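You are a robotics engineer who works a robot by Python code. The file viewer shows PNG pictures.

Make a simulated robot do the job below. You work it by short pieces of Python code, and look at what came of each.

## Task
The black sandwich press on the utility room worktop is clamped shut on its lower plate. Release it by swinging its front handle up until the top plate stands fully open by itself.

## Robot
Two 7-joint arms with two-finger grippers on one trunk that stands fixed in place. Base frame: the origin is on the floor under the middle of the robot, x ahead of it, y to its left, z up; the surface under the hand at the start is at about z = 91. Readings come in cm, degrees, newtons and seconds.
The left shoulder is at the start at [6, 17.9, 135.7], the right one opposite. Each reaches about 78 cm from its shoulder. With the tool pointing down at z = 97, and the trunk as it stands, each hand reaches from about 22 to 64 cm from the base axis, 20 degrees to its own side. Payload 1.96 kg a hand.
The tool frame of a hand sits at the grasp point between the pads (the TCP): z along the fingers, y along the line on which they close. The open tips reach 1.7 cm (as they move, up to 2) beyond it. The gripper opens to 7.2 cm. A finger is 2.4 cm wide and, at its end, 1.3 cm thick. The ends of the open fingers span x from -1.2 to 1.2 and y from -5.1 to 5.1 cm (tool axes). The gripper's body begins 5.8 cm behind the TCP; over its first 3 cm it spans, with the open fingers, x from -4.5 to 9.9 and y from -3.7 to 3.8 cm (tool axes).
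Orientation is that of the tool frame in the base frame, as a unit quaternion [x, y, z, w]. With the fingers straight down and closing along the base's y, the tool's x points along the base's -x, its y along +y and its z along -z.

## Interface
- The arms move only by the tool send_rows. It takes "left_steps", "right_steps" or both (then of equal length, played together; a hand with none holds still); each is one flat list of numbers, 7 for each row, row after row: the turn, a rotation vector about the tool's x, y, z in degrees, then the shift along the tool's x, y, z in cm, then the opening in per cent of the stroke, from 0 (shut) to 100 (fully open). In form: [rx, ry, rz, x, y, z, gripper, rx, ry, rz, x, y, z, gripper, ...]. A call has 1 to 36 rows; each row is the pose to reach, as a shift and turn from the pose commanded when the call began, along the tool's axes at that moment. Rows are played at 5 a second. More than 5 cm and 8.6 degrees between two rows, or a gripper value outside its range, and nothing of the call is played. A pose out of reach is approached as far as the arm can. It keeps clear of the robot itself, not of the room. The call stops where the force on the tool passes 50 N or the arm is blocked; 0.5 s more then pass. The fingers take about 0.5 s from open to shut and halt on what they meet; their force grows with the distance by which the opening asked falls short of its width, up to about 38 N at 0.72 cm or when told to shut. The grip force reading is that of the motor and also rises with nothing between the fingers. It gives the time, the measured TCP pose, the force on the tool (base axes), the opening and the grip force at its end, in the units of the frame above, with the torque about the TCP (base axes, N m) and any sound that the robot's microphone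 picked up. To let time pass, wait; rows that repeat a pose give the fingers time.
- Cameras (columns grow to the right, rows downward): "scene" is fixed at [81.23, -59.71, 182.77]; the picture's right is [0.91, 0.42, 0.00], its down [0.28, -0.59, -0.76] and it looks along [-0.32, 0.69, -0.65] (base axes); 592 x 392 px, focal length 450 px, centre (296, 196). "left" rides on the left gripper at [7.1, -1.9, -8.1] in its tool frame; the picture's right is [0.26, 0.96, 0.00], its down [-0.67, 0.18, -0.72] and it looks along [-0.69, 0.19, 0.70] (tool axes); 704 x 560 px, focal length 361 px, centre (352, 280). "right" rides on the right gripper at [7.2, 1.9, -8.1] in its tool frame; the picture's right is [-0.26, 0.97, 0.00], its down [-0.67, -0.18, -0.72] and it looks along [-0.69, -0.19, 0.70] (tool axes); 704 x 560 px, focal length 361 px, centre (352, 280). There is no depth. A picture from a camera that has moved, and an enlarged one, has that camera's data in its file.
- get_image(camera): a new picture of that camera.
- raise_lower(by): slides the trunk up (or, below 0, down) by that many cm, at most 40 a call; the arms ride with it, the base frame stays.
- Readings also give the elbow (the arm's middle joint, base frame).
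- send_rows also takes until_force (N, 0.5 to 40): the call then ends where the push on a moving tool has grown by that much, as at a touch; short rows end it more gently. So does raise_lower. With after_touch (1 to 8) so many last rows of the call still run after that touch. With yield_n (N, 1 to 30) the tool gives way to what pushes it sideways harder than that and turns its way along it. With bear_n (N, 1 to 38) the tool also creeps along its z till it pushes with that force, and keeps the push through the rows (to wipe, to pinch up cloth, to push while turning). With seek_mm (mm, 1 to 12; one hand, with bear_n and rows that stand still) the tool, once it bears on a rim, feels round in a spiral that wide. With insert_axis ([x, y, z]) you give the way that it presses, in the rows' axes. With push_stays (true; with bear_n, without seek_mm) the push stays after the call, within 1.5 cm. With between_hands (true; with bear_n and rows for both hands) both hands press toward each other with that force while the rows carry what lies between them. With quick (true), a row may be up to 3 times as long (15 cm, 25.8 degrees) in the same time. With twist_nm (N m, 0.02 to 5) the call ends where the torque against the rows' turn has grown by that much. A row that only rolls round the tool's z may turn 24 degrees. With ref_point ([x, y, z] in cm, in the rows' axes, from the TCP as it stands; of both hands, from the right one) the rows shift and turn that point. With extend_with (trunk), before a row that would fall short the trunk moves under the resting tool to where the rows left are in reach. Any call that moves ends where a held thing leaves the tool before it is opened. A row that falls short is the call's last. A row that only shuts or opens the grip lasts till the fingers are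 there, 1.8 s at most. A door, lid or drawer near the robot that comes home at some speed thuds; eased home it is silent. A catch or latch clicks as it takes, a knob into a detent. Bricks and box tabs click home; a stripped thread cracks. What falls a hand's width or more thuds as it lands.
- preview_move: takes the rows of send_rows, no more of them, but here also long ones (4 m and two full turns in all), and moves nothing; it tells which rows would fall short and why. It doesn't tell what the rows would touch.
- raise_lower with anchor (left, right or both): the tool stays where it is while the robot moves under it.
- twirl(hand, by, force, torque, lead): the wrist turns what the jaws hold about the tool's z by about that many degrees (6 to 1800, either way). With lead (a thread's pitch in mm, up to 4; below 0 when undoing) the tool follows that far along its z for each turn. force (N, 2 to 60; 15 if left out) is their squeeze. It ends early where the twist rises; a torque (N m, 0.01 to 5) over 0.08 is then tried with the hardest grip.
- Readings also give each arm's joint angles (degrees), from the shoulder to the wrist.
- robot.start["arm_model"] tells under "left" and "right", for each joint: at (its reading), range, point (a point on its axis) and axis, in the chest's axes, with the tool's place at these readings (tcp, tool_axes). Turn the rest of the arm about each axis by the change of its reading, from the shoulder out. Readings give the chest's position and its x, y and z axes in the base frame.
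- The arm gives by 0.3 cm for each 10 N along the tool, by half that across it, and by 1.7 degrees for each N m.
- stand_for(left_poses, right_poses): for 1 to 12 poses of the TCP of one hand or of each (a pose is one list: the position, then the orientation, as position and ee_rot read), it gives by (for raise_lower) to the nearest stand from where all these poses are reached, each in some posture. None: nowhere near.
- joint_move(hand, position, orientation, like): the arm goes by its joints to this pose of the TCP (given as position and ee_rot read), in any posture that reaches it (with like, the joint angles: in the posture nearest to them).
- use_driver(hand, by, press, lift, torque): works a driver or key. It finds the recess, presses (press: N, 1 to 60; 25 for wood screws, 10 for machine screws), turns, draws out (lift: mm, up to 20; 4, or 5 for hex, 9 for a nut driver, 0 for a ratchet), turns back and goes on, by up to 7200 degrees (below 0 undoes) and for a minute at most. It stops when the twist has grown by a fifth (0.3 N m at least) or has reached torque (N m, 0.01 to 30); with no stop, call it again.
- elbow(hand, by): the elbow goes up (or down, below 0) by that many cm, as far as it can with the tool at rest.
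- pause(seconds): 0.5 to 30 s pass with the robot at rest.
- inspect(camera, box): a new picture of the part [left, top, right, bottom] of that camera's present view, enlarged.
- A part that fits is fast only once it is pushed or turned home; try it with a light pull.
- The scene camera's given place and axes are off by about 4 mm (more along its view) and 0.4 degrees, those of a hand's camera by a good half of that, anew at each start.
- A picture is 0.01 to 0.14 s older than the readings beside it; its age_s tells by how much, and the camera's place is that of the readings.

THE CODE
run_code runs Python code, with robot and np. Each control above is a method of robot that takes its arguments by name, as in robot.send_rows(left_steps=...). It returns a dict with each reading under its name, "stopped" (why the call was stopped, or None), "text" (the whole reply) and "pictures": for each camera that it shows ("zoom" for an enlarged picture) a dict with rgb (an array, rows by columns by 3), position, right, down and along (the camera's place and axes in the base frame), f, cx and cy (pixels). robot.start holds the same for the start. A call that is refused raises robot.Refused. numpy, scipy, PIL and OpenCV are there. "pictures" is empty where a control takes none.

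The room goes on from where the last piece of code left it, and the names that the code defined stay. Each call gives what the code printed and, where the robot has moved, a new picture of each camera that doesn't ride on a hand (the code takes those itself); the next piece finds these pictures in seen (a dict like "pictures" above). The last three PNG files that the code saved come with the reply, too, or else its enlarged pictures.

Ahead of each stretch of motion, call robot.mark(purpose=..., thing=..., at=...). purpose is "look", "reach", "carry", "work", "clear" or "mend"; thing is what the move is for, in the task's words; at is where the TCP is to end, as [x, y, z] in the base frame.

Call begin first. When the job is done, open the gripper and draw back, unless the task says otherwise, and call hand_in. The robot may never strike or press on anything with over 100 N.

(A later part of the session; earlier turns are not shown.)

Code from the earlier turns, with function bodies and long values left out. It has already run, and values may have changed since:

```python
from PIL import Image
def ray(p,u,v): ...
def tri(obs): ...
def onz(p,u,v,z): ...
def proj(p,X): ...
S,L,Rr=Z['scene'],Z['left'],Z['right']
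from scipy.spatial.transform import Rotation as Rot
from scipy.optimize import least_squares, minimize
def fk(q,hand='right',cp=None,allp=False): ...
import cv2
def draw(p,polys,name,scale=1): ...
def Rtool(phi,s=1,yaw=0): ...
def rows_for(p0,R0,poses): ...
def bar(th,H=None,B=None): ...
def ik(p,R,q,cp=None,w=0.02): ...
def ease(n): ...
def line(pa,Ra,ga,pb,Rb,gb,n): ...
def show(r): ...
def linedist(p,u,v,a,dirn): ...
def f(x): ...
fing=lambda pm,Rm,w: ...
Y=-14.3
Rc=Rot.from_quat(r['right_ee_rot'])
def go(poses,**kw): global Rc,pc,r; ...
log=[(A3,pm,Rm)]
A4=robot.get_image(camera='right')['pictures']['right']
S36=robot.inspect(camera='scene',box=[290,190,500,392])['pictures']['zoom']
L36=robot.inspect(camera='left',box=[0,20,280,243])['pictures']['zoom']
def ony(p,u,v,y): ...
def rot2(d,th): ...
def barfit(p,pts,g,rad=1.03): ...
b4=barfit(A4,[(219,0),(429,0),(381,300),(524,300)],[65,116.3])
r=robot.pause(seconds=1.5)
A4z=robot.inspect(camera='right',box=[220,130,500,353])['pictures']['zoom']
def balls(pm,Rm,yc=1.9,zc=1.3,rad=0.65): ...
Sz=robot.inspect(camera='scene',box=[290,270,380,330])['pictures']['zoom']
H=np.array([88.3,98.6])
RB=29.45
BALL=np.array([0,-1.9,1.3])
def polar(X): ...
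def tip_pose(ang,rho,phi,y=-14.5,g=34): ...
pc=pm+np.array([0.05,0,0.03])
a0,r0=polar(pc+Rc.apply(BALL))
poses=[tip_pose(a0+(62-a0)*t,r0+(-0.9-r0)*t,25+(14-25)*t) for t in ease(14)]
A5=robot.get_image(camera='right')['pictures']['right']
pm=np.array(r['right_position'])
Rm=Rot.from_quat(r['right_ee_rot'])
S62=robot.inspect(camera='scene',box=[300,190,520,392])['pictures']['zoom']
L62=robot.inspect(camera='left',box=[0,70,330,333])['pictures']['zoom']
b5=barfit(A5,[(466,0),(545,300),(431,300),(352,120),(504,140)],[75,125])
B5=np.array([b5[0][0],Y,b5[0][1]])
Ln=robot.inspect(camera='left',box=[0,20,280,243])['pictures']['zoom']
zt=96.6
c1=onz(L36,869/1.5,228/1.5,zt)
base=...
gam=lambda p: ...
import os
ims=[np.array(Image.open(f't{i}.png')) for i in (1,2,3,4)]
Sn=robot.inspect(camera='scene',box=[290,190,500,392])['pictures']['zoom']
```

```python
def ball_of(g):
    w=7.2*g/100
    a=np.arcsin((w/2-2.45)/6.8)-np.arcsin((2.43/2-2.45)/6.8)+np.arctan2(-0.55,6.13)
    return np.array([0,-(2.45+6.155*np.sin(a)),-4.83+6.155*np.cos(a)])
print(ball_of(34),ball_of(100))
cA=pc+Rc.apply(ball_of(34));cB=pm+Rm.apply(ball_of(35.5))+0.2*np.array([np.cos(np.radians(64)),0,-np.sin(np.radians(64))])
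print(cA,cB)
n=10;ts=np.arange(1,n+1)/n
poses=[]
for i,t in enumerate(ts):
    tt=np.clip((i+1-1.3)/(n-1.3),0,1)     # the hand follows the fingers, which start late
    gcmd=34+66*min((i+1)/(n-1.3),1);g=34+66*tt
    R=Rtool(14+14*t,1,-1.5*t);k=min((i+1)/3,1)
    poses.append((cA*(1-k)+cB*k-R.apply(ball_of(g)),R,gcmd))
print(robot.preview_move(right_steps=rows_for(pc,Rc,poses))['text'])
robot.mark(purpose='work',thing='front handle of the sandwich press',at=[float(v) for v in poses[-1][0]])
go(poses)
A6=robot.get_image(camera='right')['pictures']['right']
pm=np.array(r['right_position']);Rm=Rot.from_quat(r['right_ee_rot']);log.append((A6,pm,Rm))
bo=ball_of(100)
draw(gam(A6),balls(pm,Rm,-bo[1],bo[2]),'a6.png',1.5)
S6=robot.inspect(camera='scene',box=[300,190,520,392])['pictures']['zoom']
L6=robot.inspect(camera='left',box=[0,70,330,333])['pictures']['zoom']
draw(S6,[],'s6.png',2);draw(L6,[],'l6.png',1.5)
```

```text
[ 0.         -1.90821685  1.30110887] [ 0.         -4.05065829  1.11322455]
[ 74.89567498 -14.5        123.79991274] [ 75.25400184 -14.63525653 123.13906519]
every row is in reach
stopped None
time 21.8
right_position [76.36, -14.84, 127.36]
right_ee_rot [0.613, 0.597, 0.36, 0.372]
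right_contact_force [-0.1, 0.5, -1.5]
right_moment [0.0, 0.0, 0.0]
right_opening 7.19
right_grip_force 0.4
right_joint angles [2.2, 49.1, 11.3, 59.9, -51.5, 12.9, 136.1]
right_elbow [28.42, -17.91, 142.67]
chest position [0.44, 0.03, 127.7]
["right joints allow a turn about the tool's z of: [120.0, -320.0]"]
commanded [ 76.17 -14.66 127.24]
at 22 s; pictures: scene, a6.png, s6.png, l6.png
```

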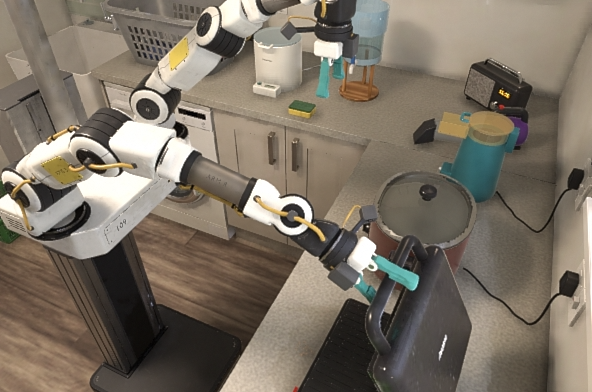

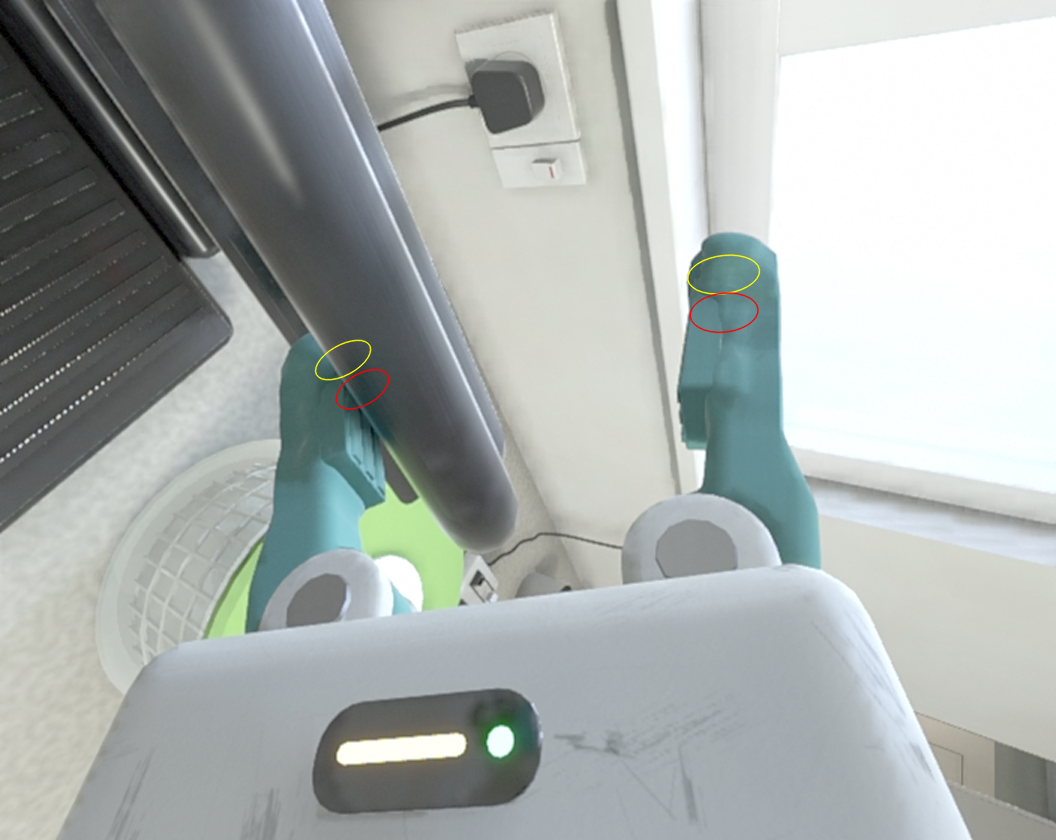

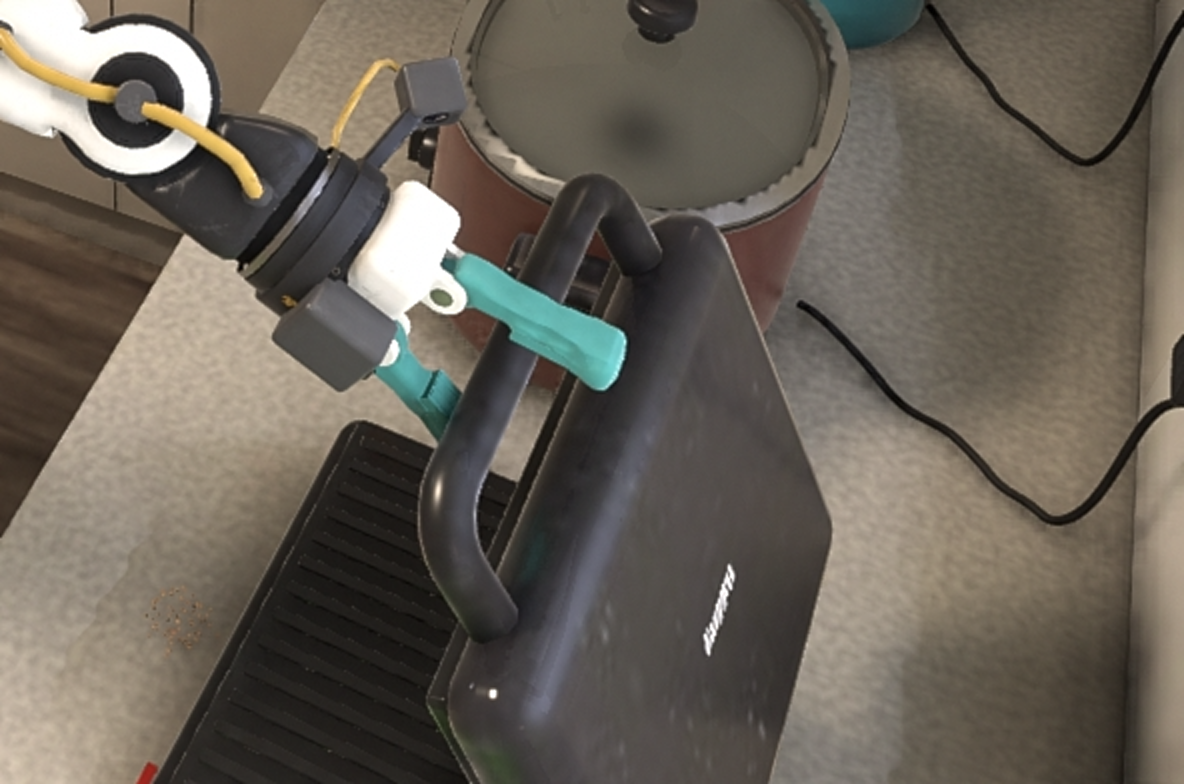

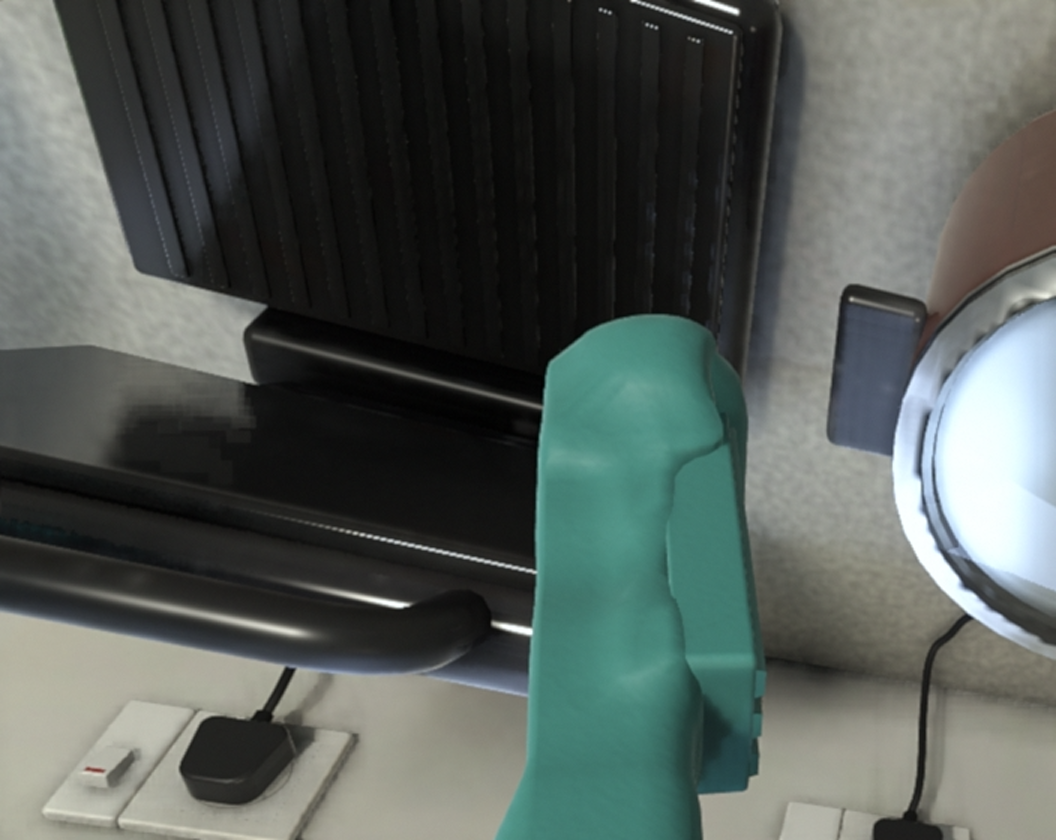

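```python
print('rib',tri([(S6,360/2,442/2),(L6,694/1.5,39/1.5)]))
# yaw of the base from its front edge in the scene pictures
def cmp2px(u,v,right): return ((u-(720 if right else 0))/3+60,v/3+180)
e0=[onz(S36,*cmp2px(*p,0),95) for p in [(415,112),(175,636)]];e1=[onz(Sn,*cmp2px(*p,1),95) for p in [(1135,112),(860,636)]]
print(e0,e1)
ya=[np.degrees(np.arctan2(e[0][0]-e[1][0],e[0][1]-e[1][1])) for e in (e0,e1)];print(ya)
yaw=ya[1]-ya[0]
dn=np.array([np.sin(np.radians(yaw)),np.cos(np.radians(yaw)),0])
def barfit2(p,pts,g,y,rad=1.03):
    s=least_squares(lambda x:[linedist(p,u/1.5,v/1.5,np.array([x[0],y,x[1]]),dn)-rad for u,v in pts],g)
    return np.array([s.x[0],y,s.x[1]]),s.fun.round(2)
B5,e=barfit2(A5,[(466,0),(545,300),(431,300),(352,120),(504,140)],[75,125],-14.8);print(B5,e)
B6,e=barfit2(A6,[(103,0),(292,0),(309,335),(430,290),(402,462),(500,460)],[75,125],-14.8);print(B6,e,Rm.inv().apply(B6-pm))
print('ball',pm+Rm.apply(bo))
# hinge from scene features at 0, 35 and 62 degrees
piv=np.array([65.5,3,0]);Rz=Rot.from_euler('z',-yaw,degrees=True)
F3=[((341,251),(331,271.5),(728/2,572/2),103.6),((324,297),(320,308.5),(706/2,647/2),103.6),((432,323),(381,345),None,103.6),((412,320),(368,340),None,103.6)]
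def lidpt(X,h,th,yw=False):
    q=rot2((X[[0,2]]-h)[None],th)[0]+h;X=np.array([q[0],X[1],q[1]])
    return piv+Rz.apply(X-piv) if yw else X
def res(x):
    h=x[:2];out=[]
    for u0,u1,u2,z in F3:
        X=onz(S,*u0,z)
        out+=list((proj(S36,lidpt(X,h,x[2]))-u1)/13)
        if u2: out+=list((proj(S6,lidpt(X,h,x[3],True))-u2)/13)
    X=np.array([58.72,-14.3,99.8])
    out+=list(lidpt(X,h+x[4:6],x[2])[[0,2]]-b4[0])+list((lidpt(X,h+x[4:6],x[3],True)-B6)[[0,2]])+list(x[4:6]*0.3)
    return out
s=least_squares(res,[88,98.5,35,62,0,0]);print(s.x.round(2),s.fun.round(2))
hf=s.x[:2]+s.x[4:6]
for th in (s.x[3],70,75,80,84,86,88,90):print(round(th,1),lidpt(np.array([58.72,-14.3,99.8]),hf,th,True).round(2))
print('hinge now',piv+Rz.apply(np.array([hf[0],-14.3,hf[1]])-piv))
Lz=robot.inspect(camera='left',box=[170,35,270,115])['pictures']['zoom'];draw(gam(Lz),[],'lz.png',1)
Sz=robot.inspect(camera='scene',box=[320,285,385,335])['pictures']['zoom'];draw(gam(Sz),[],'sz.png',1)
print({k:r[k] for k in r if k.startswith('left')})
```

```text
rib (array([66.44,  1.5 , 97.47]), [0.23, 0.23])
[array([64.45,  3.08, 95.  ]), array([ 64.57, -20.66,  95.  ])] [array([64.45,  3.08, 95.  ]), array([ 63.49, -21.17,  95.  ])]
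[np.float64(-0.28961394207290125), np.float64(2.2670202729231)]
[ 75.02865551 -14.8        125.19556514] [ 0.   -0.02 -0.01  0.01  0.01]
[ 75.21366945 -14.8        125.3853666 ] [-0.06 -0.04  0.1   0.07 -0.05 -0.04] [ 0.01327077 -2.28139625 -0.09952798]
ball [ 75.46609872 -14.82636455 123.255386  ]
[89.04 98.79 34.53 61.45 -0.15 -0.67] [-0.04  0.03  0.02  0.13 -0.04 -0.12 -0.    0.07 -0.06 -0.02  0.1  -0.05
  0.01  0.02 -0.05  0.03 -0.05 -0.2 ]
61.5 [ 75.16 -14.75 125.42]
70 [ 79.36 -14.94 127.04]
75 [ 81.91 -15.05 127.69]
80 [ 84.51 -15.17 128.12]
84 [ 86.61 -15.26 128.29]
86 [ 87.66 -15.31 128.33]
88 [ 88.71 -15.35 128.32]
90 [ 89.77 -15.4  128.28]
hinge now [ 88.08745192 -15.3257969   98.12022942]
{'left_position': [53.24, 17.12, 142.88], 'left_ee_rot': [0.0, 1.0, 0.0, -0.002], 'left_contact_force': [0.7, -0.9, 0.8], 'left_moment': [0.02, -0.03, 0.01], 'left_opening': 7.21, 'left_grip_force': 0.1, 'left_joint angles': [17.8, 42.2, 56.8, 33.6, 141.9, -114.3, -167.1], 'left_elbow': [25.47, 21.14, 146.47]}
at 22 s; pictures: lz.png, sz.png
```

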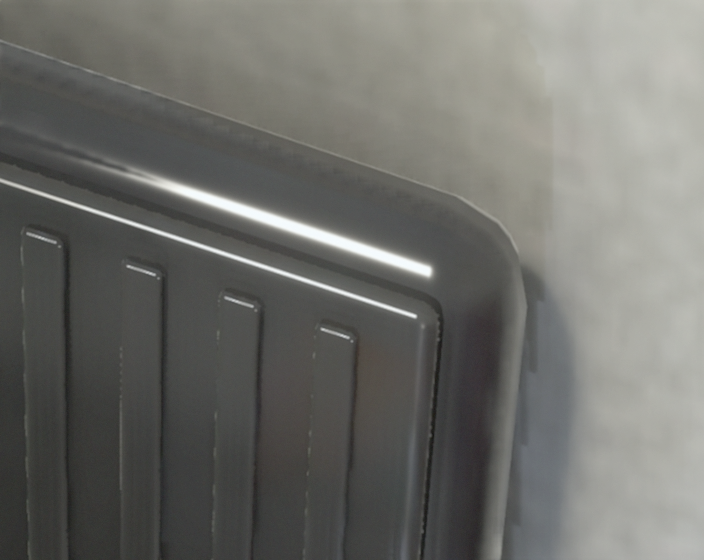

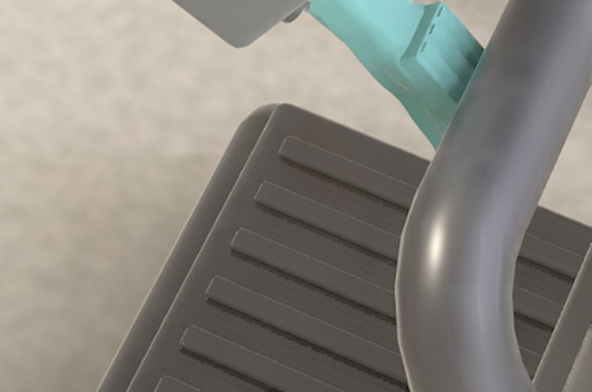

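```python
pl=np.array(r['left_position']);Rl=Rot.from_quat(r['left_ee_rot'])
def Rleft(phi,yaw=0):
    c,s_=np.cos(np.radians(phi)),np.sin(np.radians(phi))
    z=np.array([c,0,-s_]);y=np.array([0,1.,0]);x=np.cross(y,z)
    return Rot.from_euler('z',yaw,degrees=True)*Rot.from_matrix(np.c_[x,y,z])
for phi,yw in [(55,-2.5),(55,-12),(60,-12)]:
    RL=Rleft(phi,yw);pL=np.array([65.3,0,100.2])
    lp=line(pl,Rl,100,pL,RL,20,18)+[(pL-[0,0,2],RL,20)]
    print(phi,yw,robot.preview_move(left_steps=rows_for(pl,Rl,lp))['text'])
H=np.array([88.1,98.1]);RB=30.25
pc=pm.copy();Rc=Rm
def tip2(ang,rho,phi,yw=-1.5):
    R=Rtool(phi,1,yw);x=H[0]-(RB+rho)*np.cos(np.radians(ang))
    c=np.array([x,-14.83-0.045*(x-75.47),H[1]+(RB+rho)*np.sin(np.radians(ang))])
    return (c-R.apply(bo),R,100)
print(polar(pc+Rc.apply(bo)))
for end in (83,83.5,84,84.5):
    ps=[tip2(67,-0.5,26),tip2(70,-.35,14),tip2(74,-.3,2),tip2(79,-.3,-6),tip2(end,-.3,-10,0)]
    print(end,ps[-1][0].round(2),robot.preview_move(right_steps=rows_for(pc,Rc,ps))['text'])
```

```text
55 -2.5 every row is in reach
55 -12 every row is in reach
60 -12 every row is in reach
(np.float64(63.3326210630835), np.float64(-2.1002414473744366))
83 [ 82.65 -15.23 131.62] every row is in reach
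83.5 [ 82.91 -15.25 131.65] every row is in reach
84 [ 83.17 -15.26 131.68] every row is in reach
84.5 [ 83.43 -15.27 131.71] every row is in reach
at 22 s; pictures: scene
```

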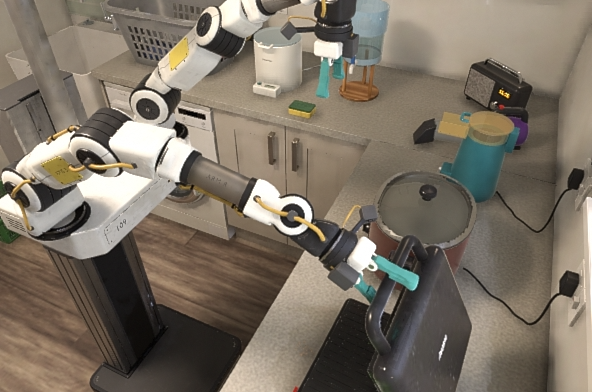

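```python
RL=Rleft(55,-2.5);pL=np.array([65.1,-0.3,100.3])
robot.mark(purpose='reach',thing='base of the sandwich press',at=[65.1,-0.3,99.0])
r=robot.send_rows(left_steps=rows_for(pl,Rl,line(pl,Rl,100,pL,RL,20,16)))
def showl(r):
    print({k:r[k] for k in r if k.startswith('left')})
show(r);showl(r)
pl=np.array(r['left_position']);Rl=Rot.from_quat(r['left_ee_rot'])
L7=robot.get_image(camera='left')['pictures']['left']
draw(gam(L7),[([[65.2,-6,97],[65.6,3.2,97],[75,2.8,97]],(255,0,0))],'l7.png',1.5)
Sz=robot.inspect(camera='scene',box=[270,240,420,340])['pictures']['zoom'];draw(gam(Sz),[],'sz.png',1.5)
```

```text
stopped None
time 26.3
right_position [76.34, -14.84, 127.33]
right_ee_rot [0.613, 0.598, 0.36, 0.37]
right_contact_force [-1.9, 0.5, -2.4]
right_moment [0.03, -0.01, -0.02]
right_opening 7.19
right_grip_force 1.1
right_joint angles [2.5, 49.1, 11.8, 59.9, -51.2, 13.1, 135.5]
right_elbow [28.42, -17.91, 142.67]
chest position [0.48, -0.04, 127.51]
["left joints allow a turn about the tool's z of: [60.0, -280.0]"]
{'left_position': [64.99, -0.49, 100.33], 'left_ee_rot': [0.02, 0.953, -0.006, 0.302], 'left_contact_force': [-0.3, 0.2, 0.6], 'left_moment': [0.0, -0.02, 0.0], 'left_opening': 1.39, 'left_grip_force': 0.1, 'left_joint angles': [0.0, 72.8, 35.2, 67.6, 91.6, -31.9, -106.0], 'left_elbow': [32.51, 16.16, 133.11], "left joints allow a turn about the tool's z of": [60.0, -280.0]}
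at 26 s; pictures: scene, l7.png, sz.png
```

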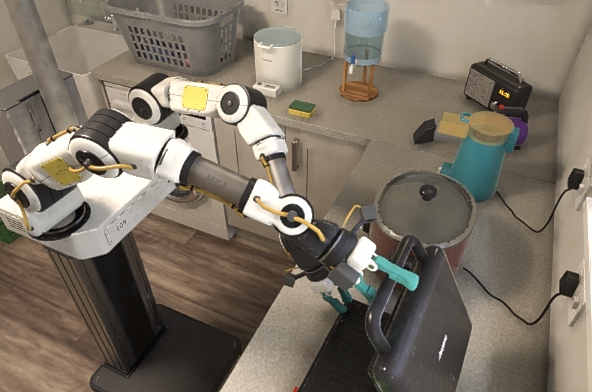

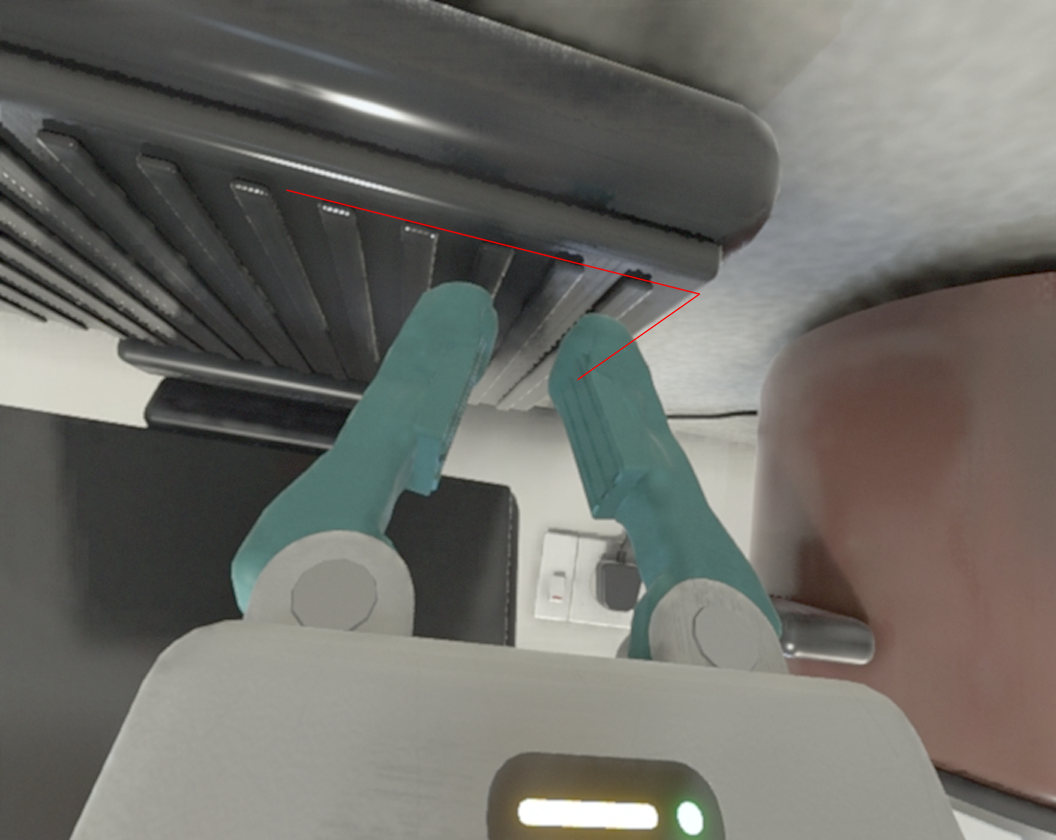

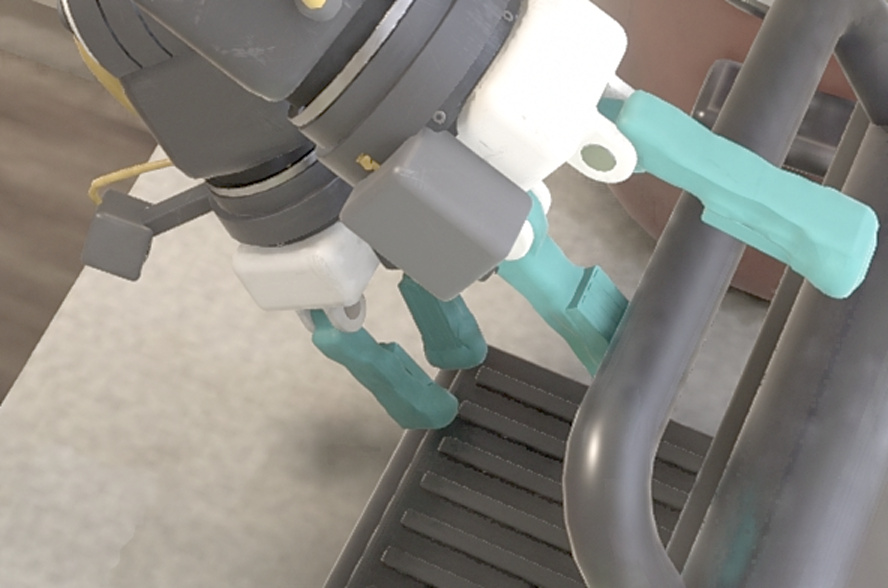

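```python
lp=[(np.array([65.0,-0.5,z]),Rl,20) for z in [99.85,99.45,99.15,98.95,98.75,98.55,98.35,98.15,97.95,97.75]]
r=robot.send_rows(left_steps=rows_for(pl,Rl,lp),until_force=3);show(r);showl(r)
pl=np.array(r['left_position']);Rl=Rot.from_quat(r['left_ee_rot'])
if r['stopped'] is not None and np.linalg.norm(r['left_contact_force'])<22:
    pc=np.array(r['right_position']);Rc=Rot.from_quat(r['right_ee_rot'])
    a0,r0=polar(pc+Rc.apply(bo));print(a0,r0)
    robot.mark(purpose='work',thing='front handle of the sandwich press',at=[83.3,-15.3,131.7])
    poses=[tip2(a0+(68-a0)*t,r0+(-0.45-r0)*t,28-3*t*t) for t in np.arange(1,8)/7]
    go(poses,until_force=8);showl(r)
    A7=robot.get_image(camera='right')['pictures']['right']
    pm=np.array(r['right_position']);Rm=Rot.from_quat(r['right_ee_rot'])
    draw(gam(A7),balls(pm,Rm,-bo[1],bo[2]),'a7.png',1.5)
    S7=robot.inspect(camera='scene',box=[300,190,520,392])['pictures']['zoom'];draw(S7,[],'s7.png',2)
```

```text
stopped stopped in row 9 (left hand): the force on the tool changed by as much as was asked; the commanded pose now lies on the row's line, as far along as the tool got
time 28.6
right_position [76.31, -14.85, 127.35]
right_ee_rot [0.613, 0.599, 0.359, 0.37]
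right_contact_force [-1.1, 0.8, -0.9]
right_moment [0.04, 0.0, -0.06]
right_opening 7.19
right_grip_force 0.5
right_joint angles [2.5, 49.1, 11.9, 59.9, -51.2, 13.2, 135.4]
right_elbow [28.42, -17.91, 142.67]
chest position [0.46, -0.05, 127.51]
["left joints allow a turn about the tool's z of: [60.0, -280.0]", "stopped in row 9 (left hand): the force on the tool changed by as much as was asked; the commanded pose now lies on the row's line, as far along as the tool got"]
{'left_position': [64.96, -0.51, 98.42], 'left_ee_rot': [0.02, 0.953, -0.006, 0.303], 'left_contact_force': [0.5, -0.3, 0.5], 'left_moment': [-0.04, 0.02, -0.04], 'left_opening': 1.39, 'left_grip_force': 0.0, 'left_joint angles': [-0.8, 75.4, 34.1, 65.6, 90.1, -30.8, -104.8], 'left_elbow': [32.73, 15.78, 131.73], "left joints allow a turn about the tool's z of": [60.0, -280.0]}
63.19875547275763 -2.073131979776992
stopped None
time 30.9
right_position [77.28, -14.94, 129.66]
right_ee_rot [0.605, 0.587, 0.376, 0.385]
right_contact_force [-0.9, 0.8, -0.2]
right_moment [0.0, 0.05, -0.03]
right_opening 7.19
right_grip_force 0.2
right_joint angles [2.8, 50.4, 13.0, 54.9, -50.3, 13.9, 133.5]
right_elbow [29.06, -18.17, 142.23]
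chest position [0.44, -0.06, 127.51]
["right joints allow a turn about the tool's z of: [110.0, -310.0]"]
commanded [ 77.64 -14.91 129.87]
{'left_position': [64.93, -0.51, 98.42], 'left_ee_rot': [0.02, 0.953, -0.006, 0.301], 'left_contact_force': [0.1, 0.3, -0.1], 'left_moment': [0.01, -0.04, 0.03], 'left_opening': 1.39, 'left_grip_force': 0.1, 'left_joint angles': [-0.8, 75.5, 34.1, 65.6, 90.1, -30.8, -104.8], 'left_elbow': [32.73, 15.78, 131.73]}
at 31 s; pictures: scene, a7.png, s7.png
```

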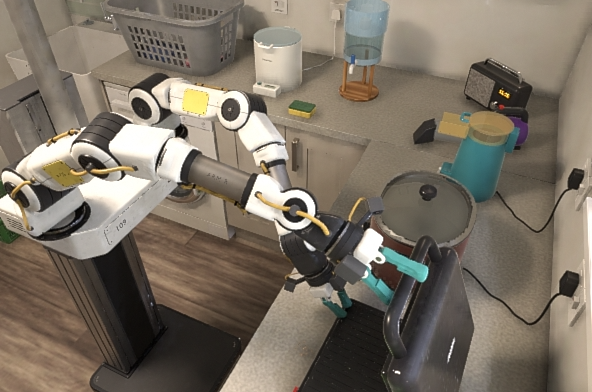

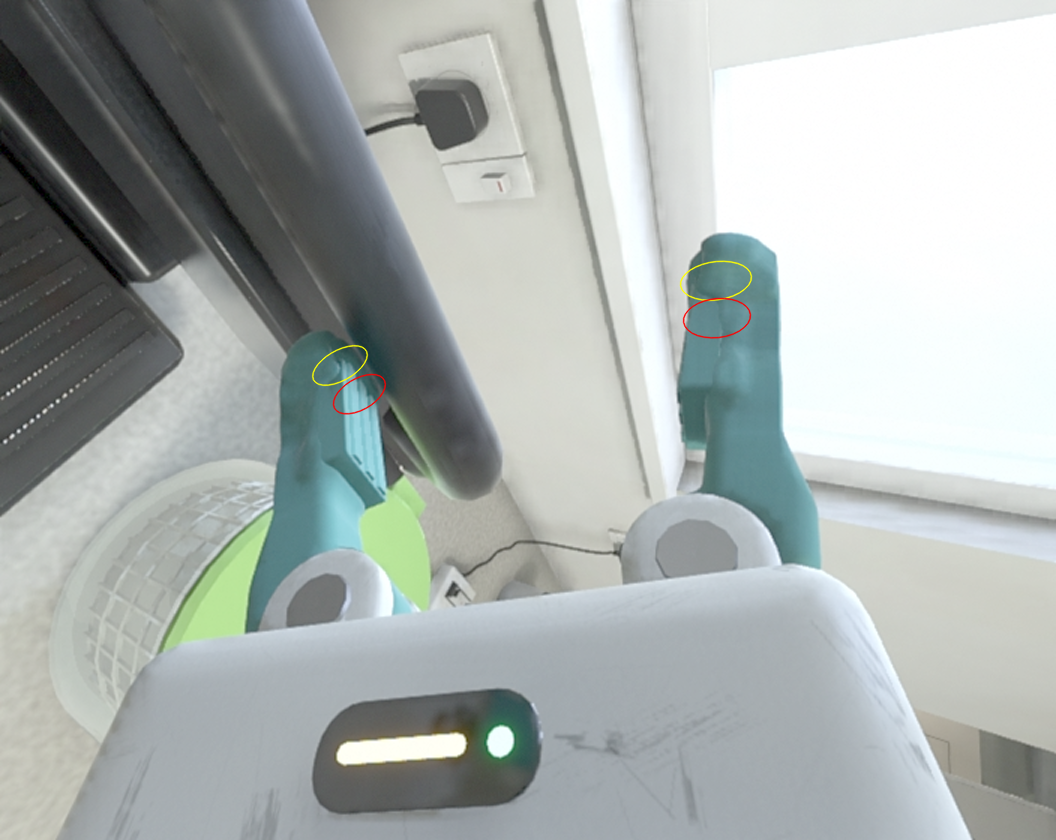

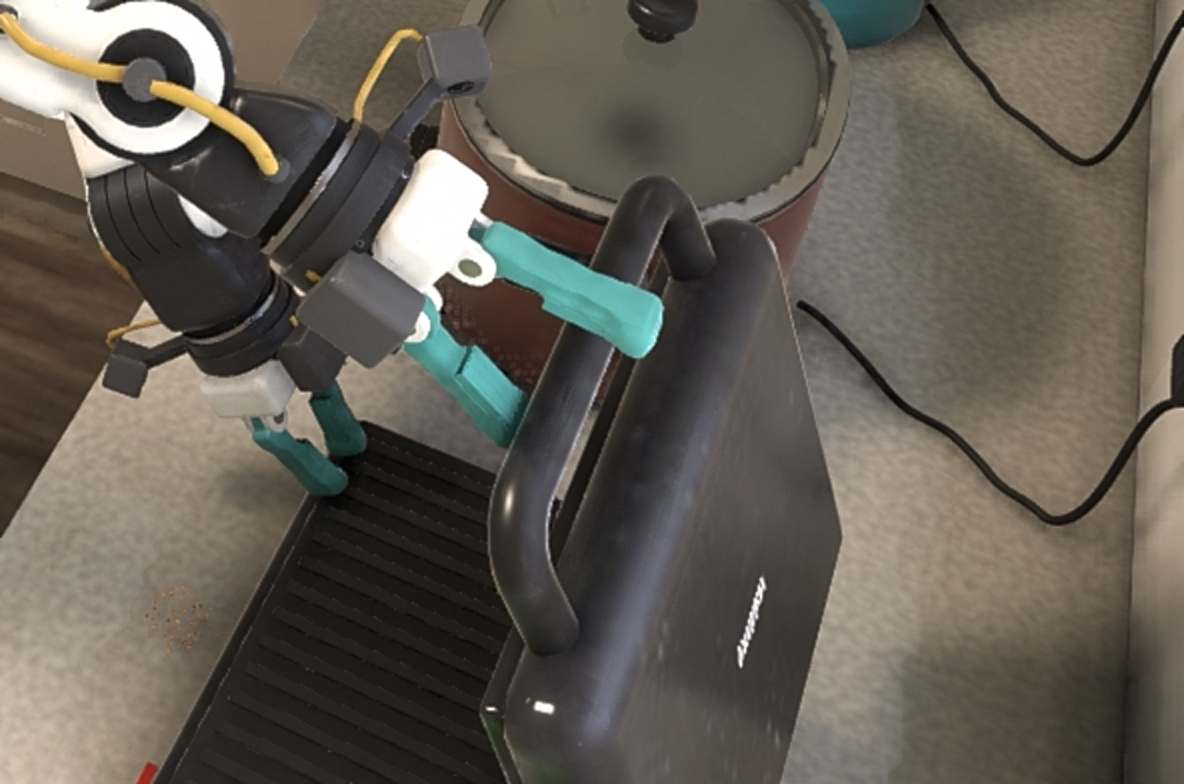

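```python
B7,e=barfit2(A7,[(306,0),(366,133),(440,305),(400,425),(356,338)],[78.5,126.7],-14.9);print(B7,e,polar(B7),Rm.inv().apply(B7-pm),polar(pm+Rm.apply(bo)))
pc=pm+np.array([0.15,0.05,0.08]);Rc=Rm
poses=[tip2(a,rho,phi,yw) for a,rho,phi,yw in [(68.4,-.5,22,-1.5),(69.6,-.45,16.5,-1.5),(71.2,-.4,10.5,-1.3),(73.2,-.35,4.5,-1),(75.7,-.3,-0.5,-.7),(78.6,-.3,-4.5,-.4),(81.7,-.3,-7.5,-.2),(84.3,-.3,-10,0)]]
pv=robot.preview_move(right_steps=rows_for(pc,Rc,poses))['text'];print(pv)
if 'every row' in pv and abs(polar(B7)[1])<0.4:
    go(poses);showl(r)
    A8=robot.get_image(camera='right')['pictures']['right'];draw(gam(A8),[],'a8.png',1)
    L8=robot.get_image(camera='left')['pictures']['left'];draw(gam(L8),[],'l8.png',1)
    S8=robot.inspect(camera='scene',box=[300,190,592,392])['pictures']['zoom'];draw(S8,[],'s8.png',2)
```

```text
[ 77.67854682 -14.9        126.63136507] [-0.    0.02 -0.02  0.08 -0.09] (np.float64(69.93461961812692), np.float64(0.12507990221109822)) [ 0.04226918 -2.5801943   1.63520024] (np.float64(67.21872809421163), np.float64(-0.5131285987196144))
every row is in reach
stopped None
time 33.1
right_position [83.48, -15.04, 131.63]
right_ee_rot [0.454, 0.455, 0.542, 0.542]
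right_contact_force [-0.1, 0.9, 0.0]
right_moment [-0.02, -0.01, -0.02]
right_opening 7.16
right_grip_force 0.1
right_joint angles [-12.3, 86.0, -72.3, 18.8, 46.9, -13.4, 115.3]
right_elbow [33.16, -15.27, 128.78]
chest position [0.45, 0.05, 127.68]
["right joints allow a turn about the tool's z of: [80.0, -340.0]"]
commanded [ 83.33 -15.26 131.7 ]
{'left_position': [64.84, -0.38, 98.63], 'left_ee_rot': [0.02, 0.953, -0.006, 0.303], 'left_contact_force': [-0.3, -0.3, 1.4], 'left_moment': [0.01, 0.01, 0.01], 'left_opening': 1.39, 'left_grip_force': 0.0, 'left_joint angles': [-0.8, 75.1, 34.0, 66.1, 89.9, -30.7, -104.3], 'left_elbow': [32.71, 15.79, 131.82]}
at 33 s; pictures: scene, a8.png, l8.png, s8.png
```

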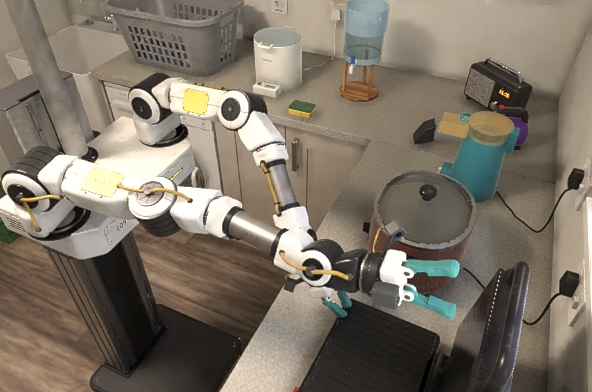

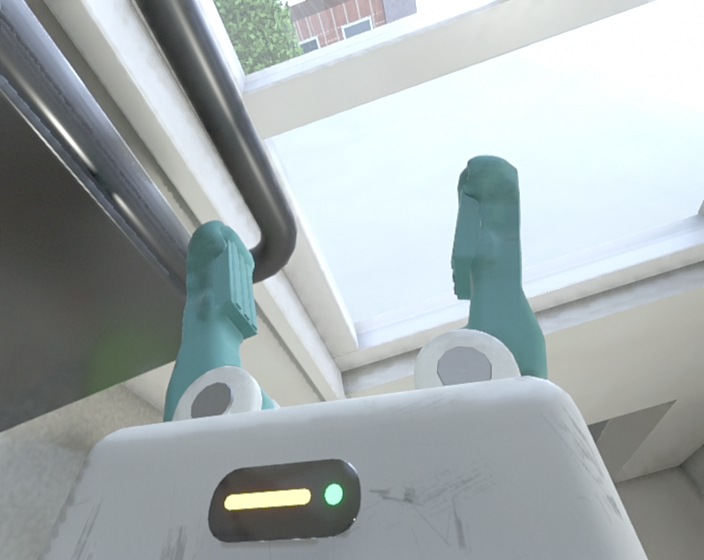

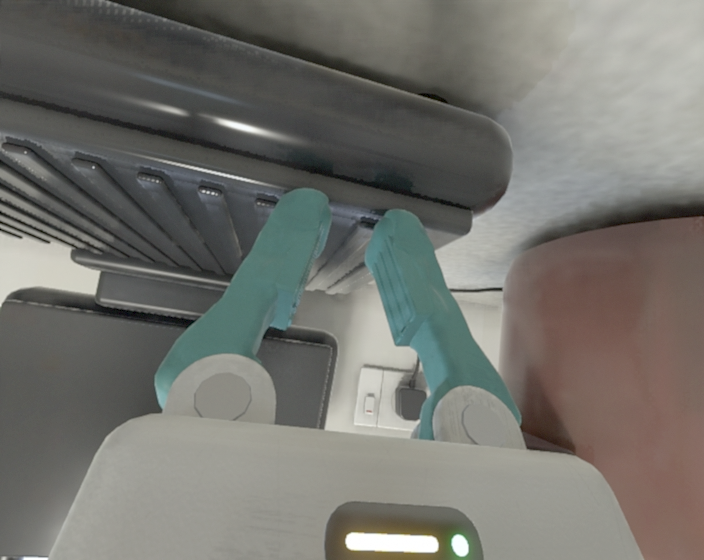

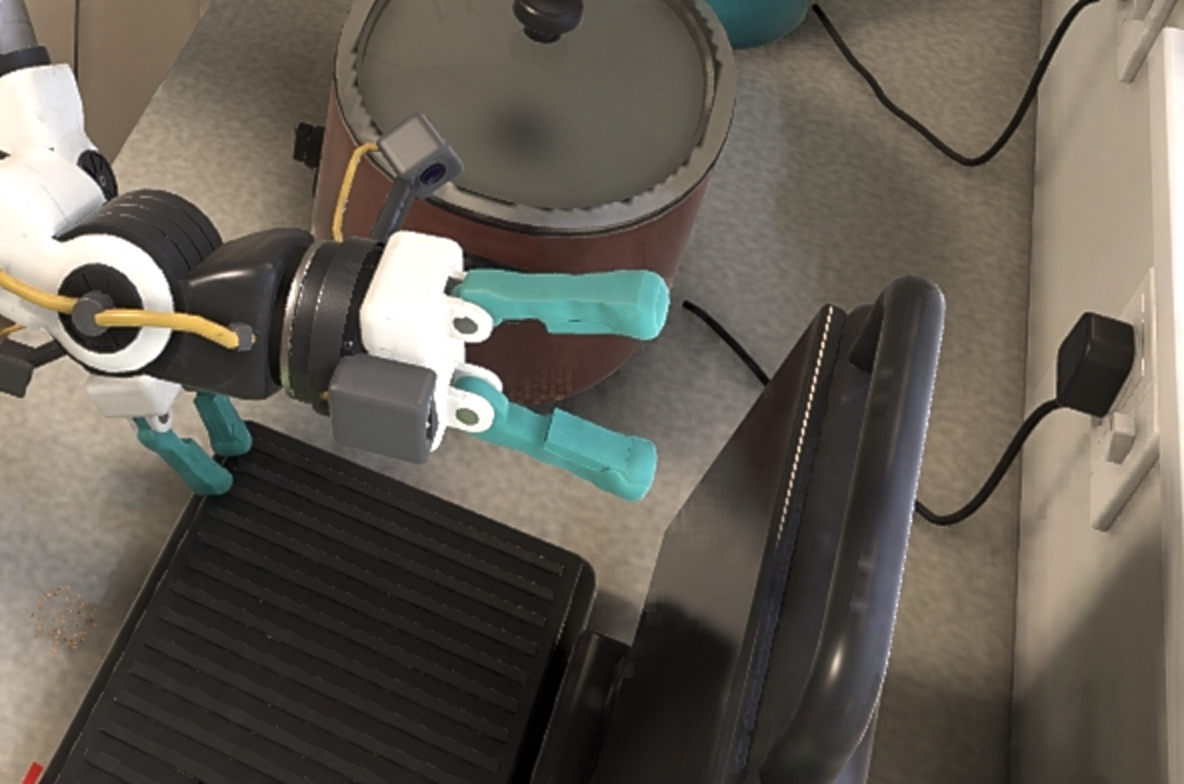

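```python
A9=robot.get_image(camera='right')['pictures']['right']
S9=robot.inspect(camera='scene',box=[300,190,592,392])['pictures']['zoom']
S9b=robot.inspect(camera='scene',box=[300,190,520,392])['pictures']['zoom']
def handle(th): return [lidpt(np.array(X),s.x[:2],th,True) for X in ([64.4,0.2,100.3],[58.9,0.2,100.3],[58.9,-20.7,100.3],[64.4,-20.7,100.3])]
draw(S9,[(handle(100),(255,0,0)),(handle(105),(0,255,0)),(handle(110),(0,128,255))],'s9.png',2)
g=lambda p:cv2.cvtColor(gam(p)['rgb'],cv2.COLOR_RGB2GRAY)
Image.fromarray(np.dstack([g(S6),g(S9b),g(S9b)])[180:,40:330]).resize((1160,848),Image.LANCZOS).save('d.png')
print(np.abs(cv2.blur(g(S8).astype(float)-g(S9),(3,3))).max(),np.abs(cv2.blur(g(A8).astype(float)-g(A9),(3,3))).max())
pc=np.array(r['right_position']);Rc=Rot.from_quat(r['right_ee_rot'])
pl=np.array(r['left_position']);Rl=Rot.from_quat(r['left_ee_rot'])
rp=line(pc,Rc,100,[64,-19,133],Rtool(10),100,12)
lp=line(pl,Rl,20,[55,8,115],Rl,100,12)
lp=[(p,R,20 if i<2 else g_) for i,(p,R,g_) in enumerate(lp)]
print(robot.preview_move(right_steps=rows_for(pc,Rc,rp),left_steps=rows_for(pl,Rl,lp))['text'])
```

```text
9.555555555555555 5.555555555555555
every row is in reach
at 33 s; pictures: scene, s9.png, d.png
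```

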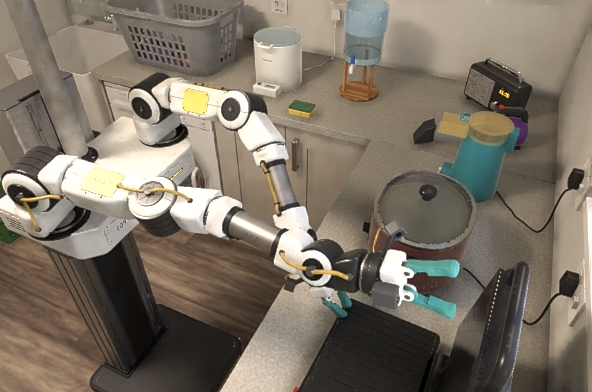

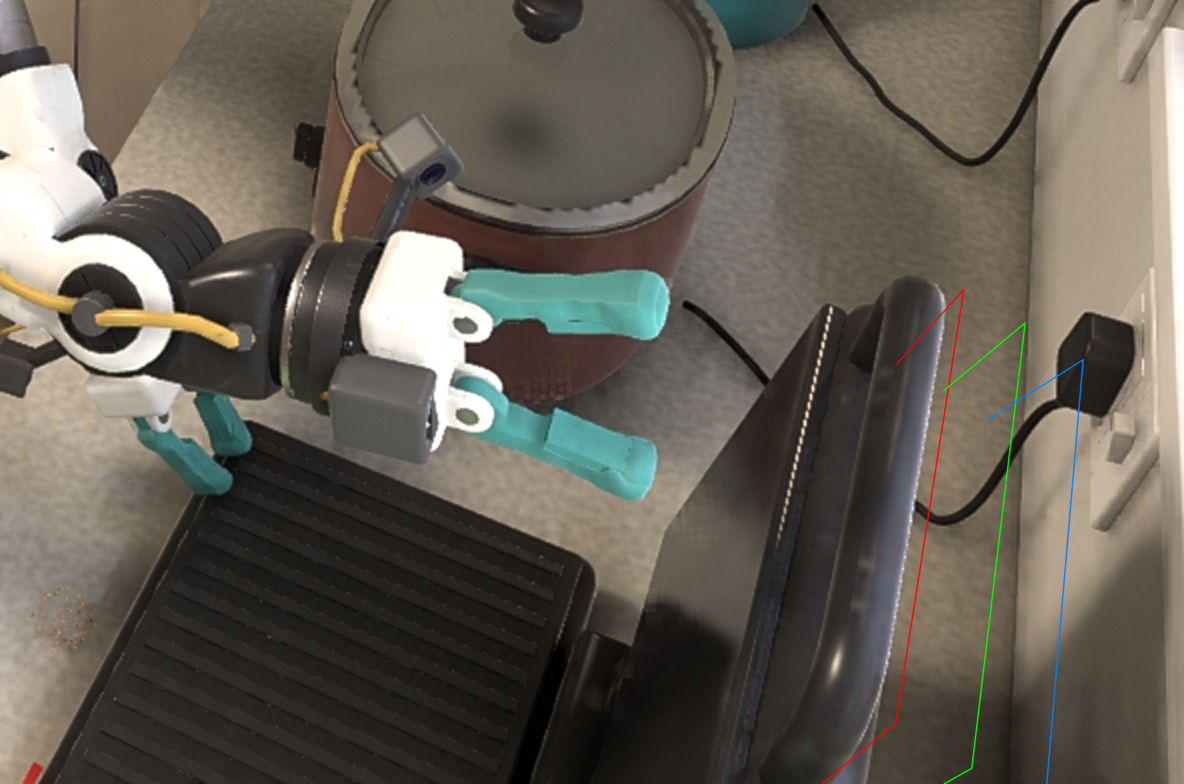

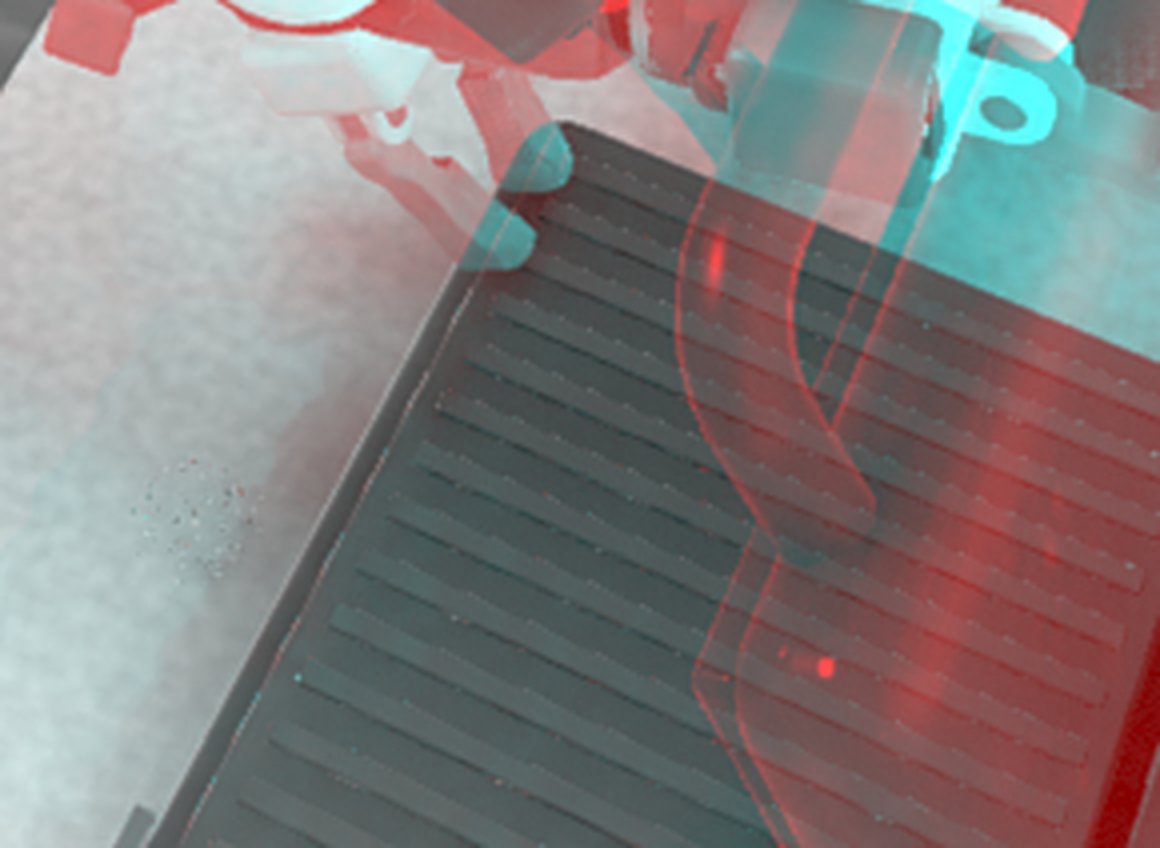

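```python
robot.mark(purpose='clear',thing='sandwich press',at=[64,-19,133])
r=robot.send_rows(right_steps=rows_for(pc,Rc,rp),left_steps=rows_for(pl,Rl,lp));show(r);showl(r)
S10=robot.inspect(camera='scene',box=[300,190,592,392])['pictures']['zoom']
draw(S10,[(handle(97),(255,0,0))],'s10.png',2)
L10=robot.get_image(camera='left')['pictures']['left'];draw(L10,[],'l10.png')
A10=robot.get_image(camera='right')['pictures']['right'];draw(A10,[],'a10.png')
```

```text
stopped None
time 36.7
right_position [63.89, -19.0, 133.03]
right_ee_rot [0.541, 0.544, 0.453, 0.455]
right_contact_force [0.4, -0.5, 0.5]
right_moment [-0.01, -0.02, 0.0]
right_opening 7.16
right_grip_force 0.1
right_joint angles [-53.3, 37.9, -69.2, 107.9, -26.7, -34.4, 146.1]
right_elbow [18.96, -5.76, 148.14]
chest position [0.34, -0.09, 127.55]
["left joints allow a turn about the tool's z of: [60.0, -320.0]", "right joints allow a turn about the tool's z of: [230.0, -210.0]"]
{'left_position': [55.14, 7.92, 114.9], 'left_ee_rot': [0.02, 0.952, -0.008, 0.304], 'left_contact_force': [-0.9, -0.8, 0.1], 'left_moment': [-0.01, 0.0, -0.02], 'left_opening': 7.1, 'left_grip_force': 0.0, 'left_joint angles': [23.5, 33.7, 44.2, 110.0, 101.2, -26.3, -105.9], 'left_elbow': [22.64, 22.52, 148.81], "left joints allow a turn about the tool's z of": [60.0, -320.0]}
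at 37 s; pictures: scene, s10.png, l10.png, a10.png
```

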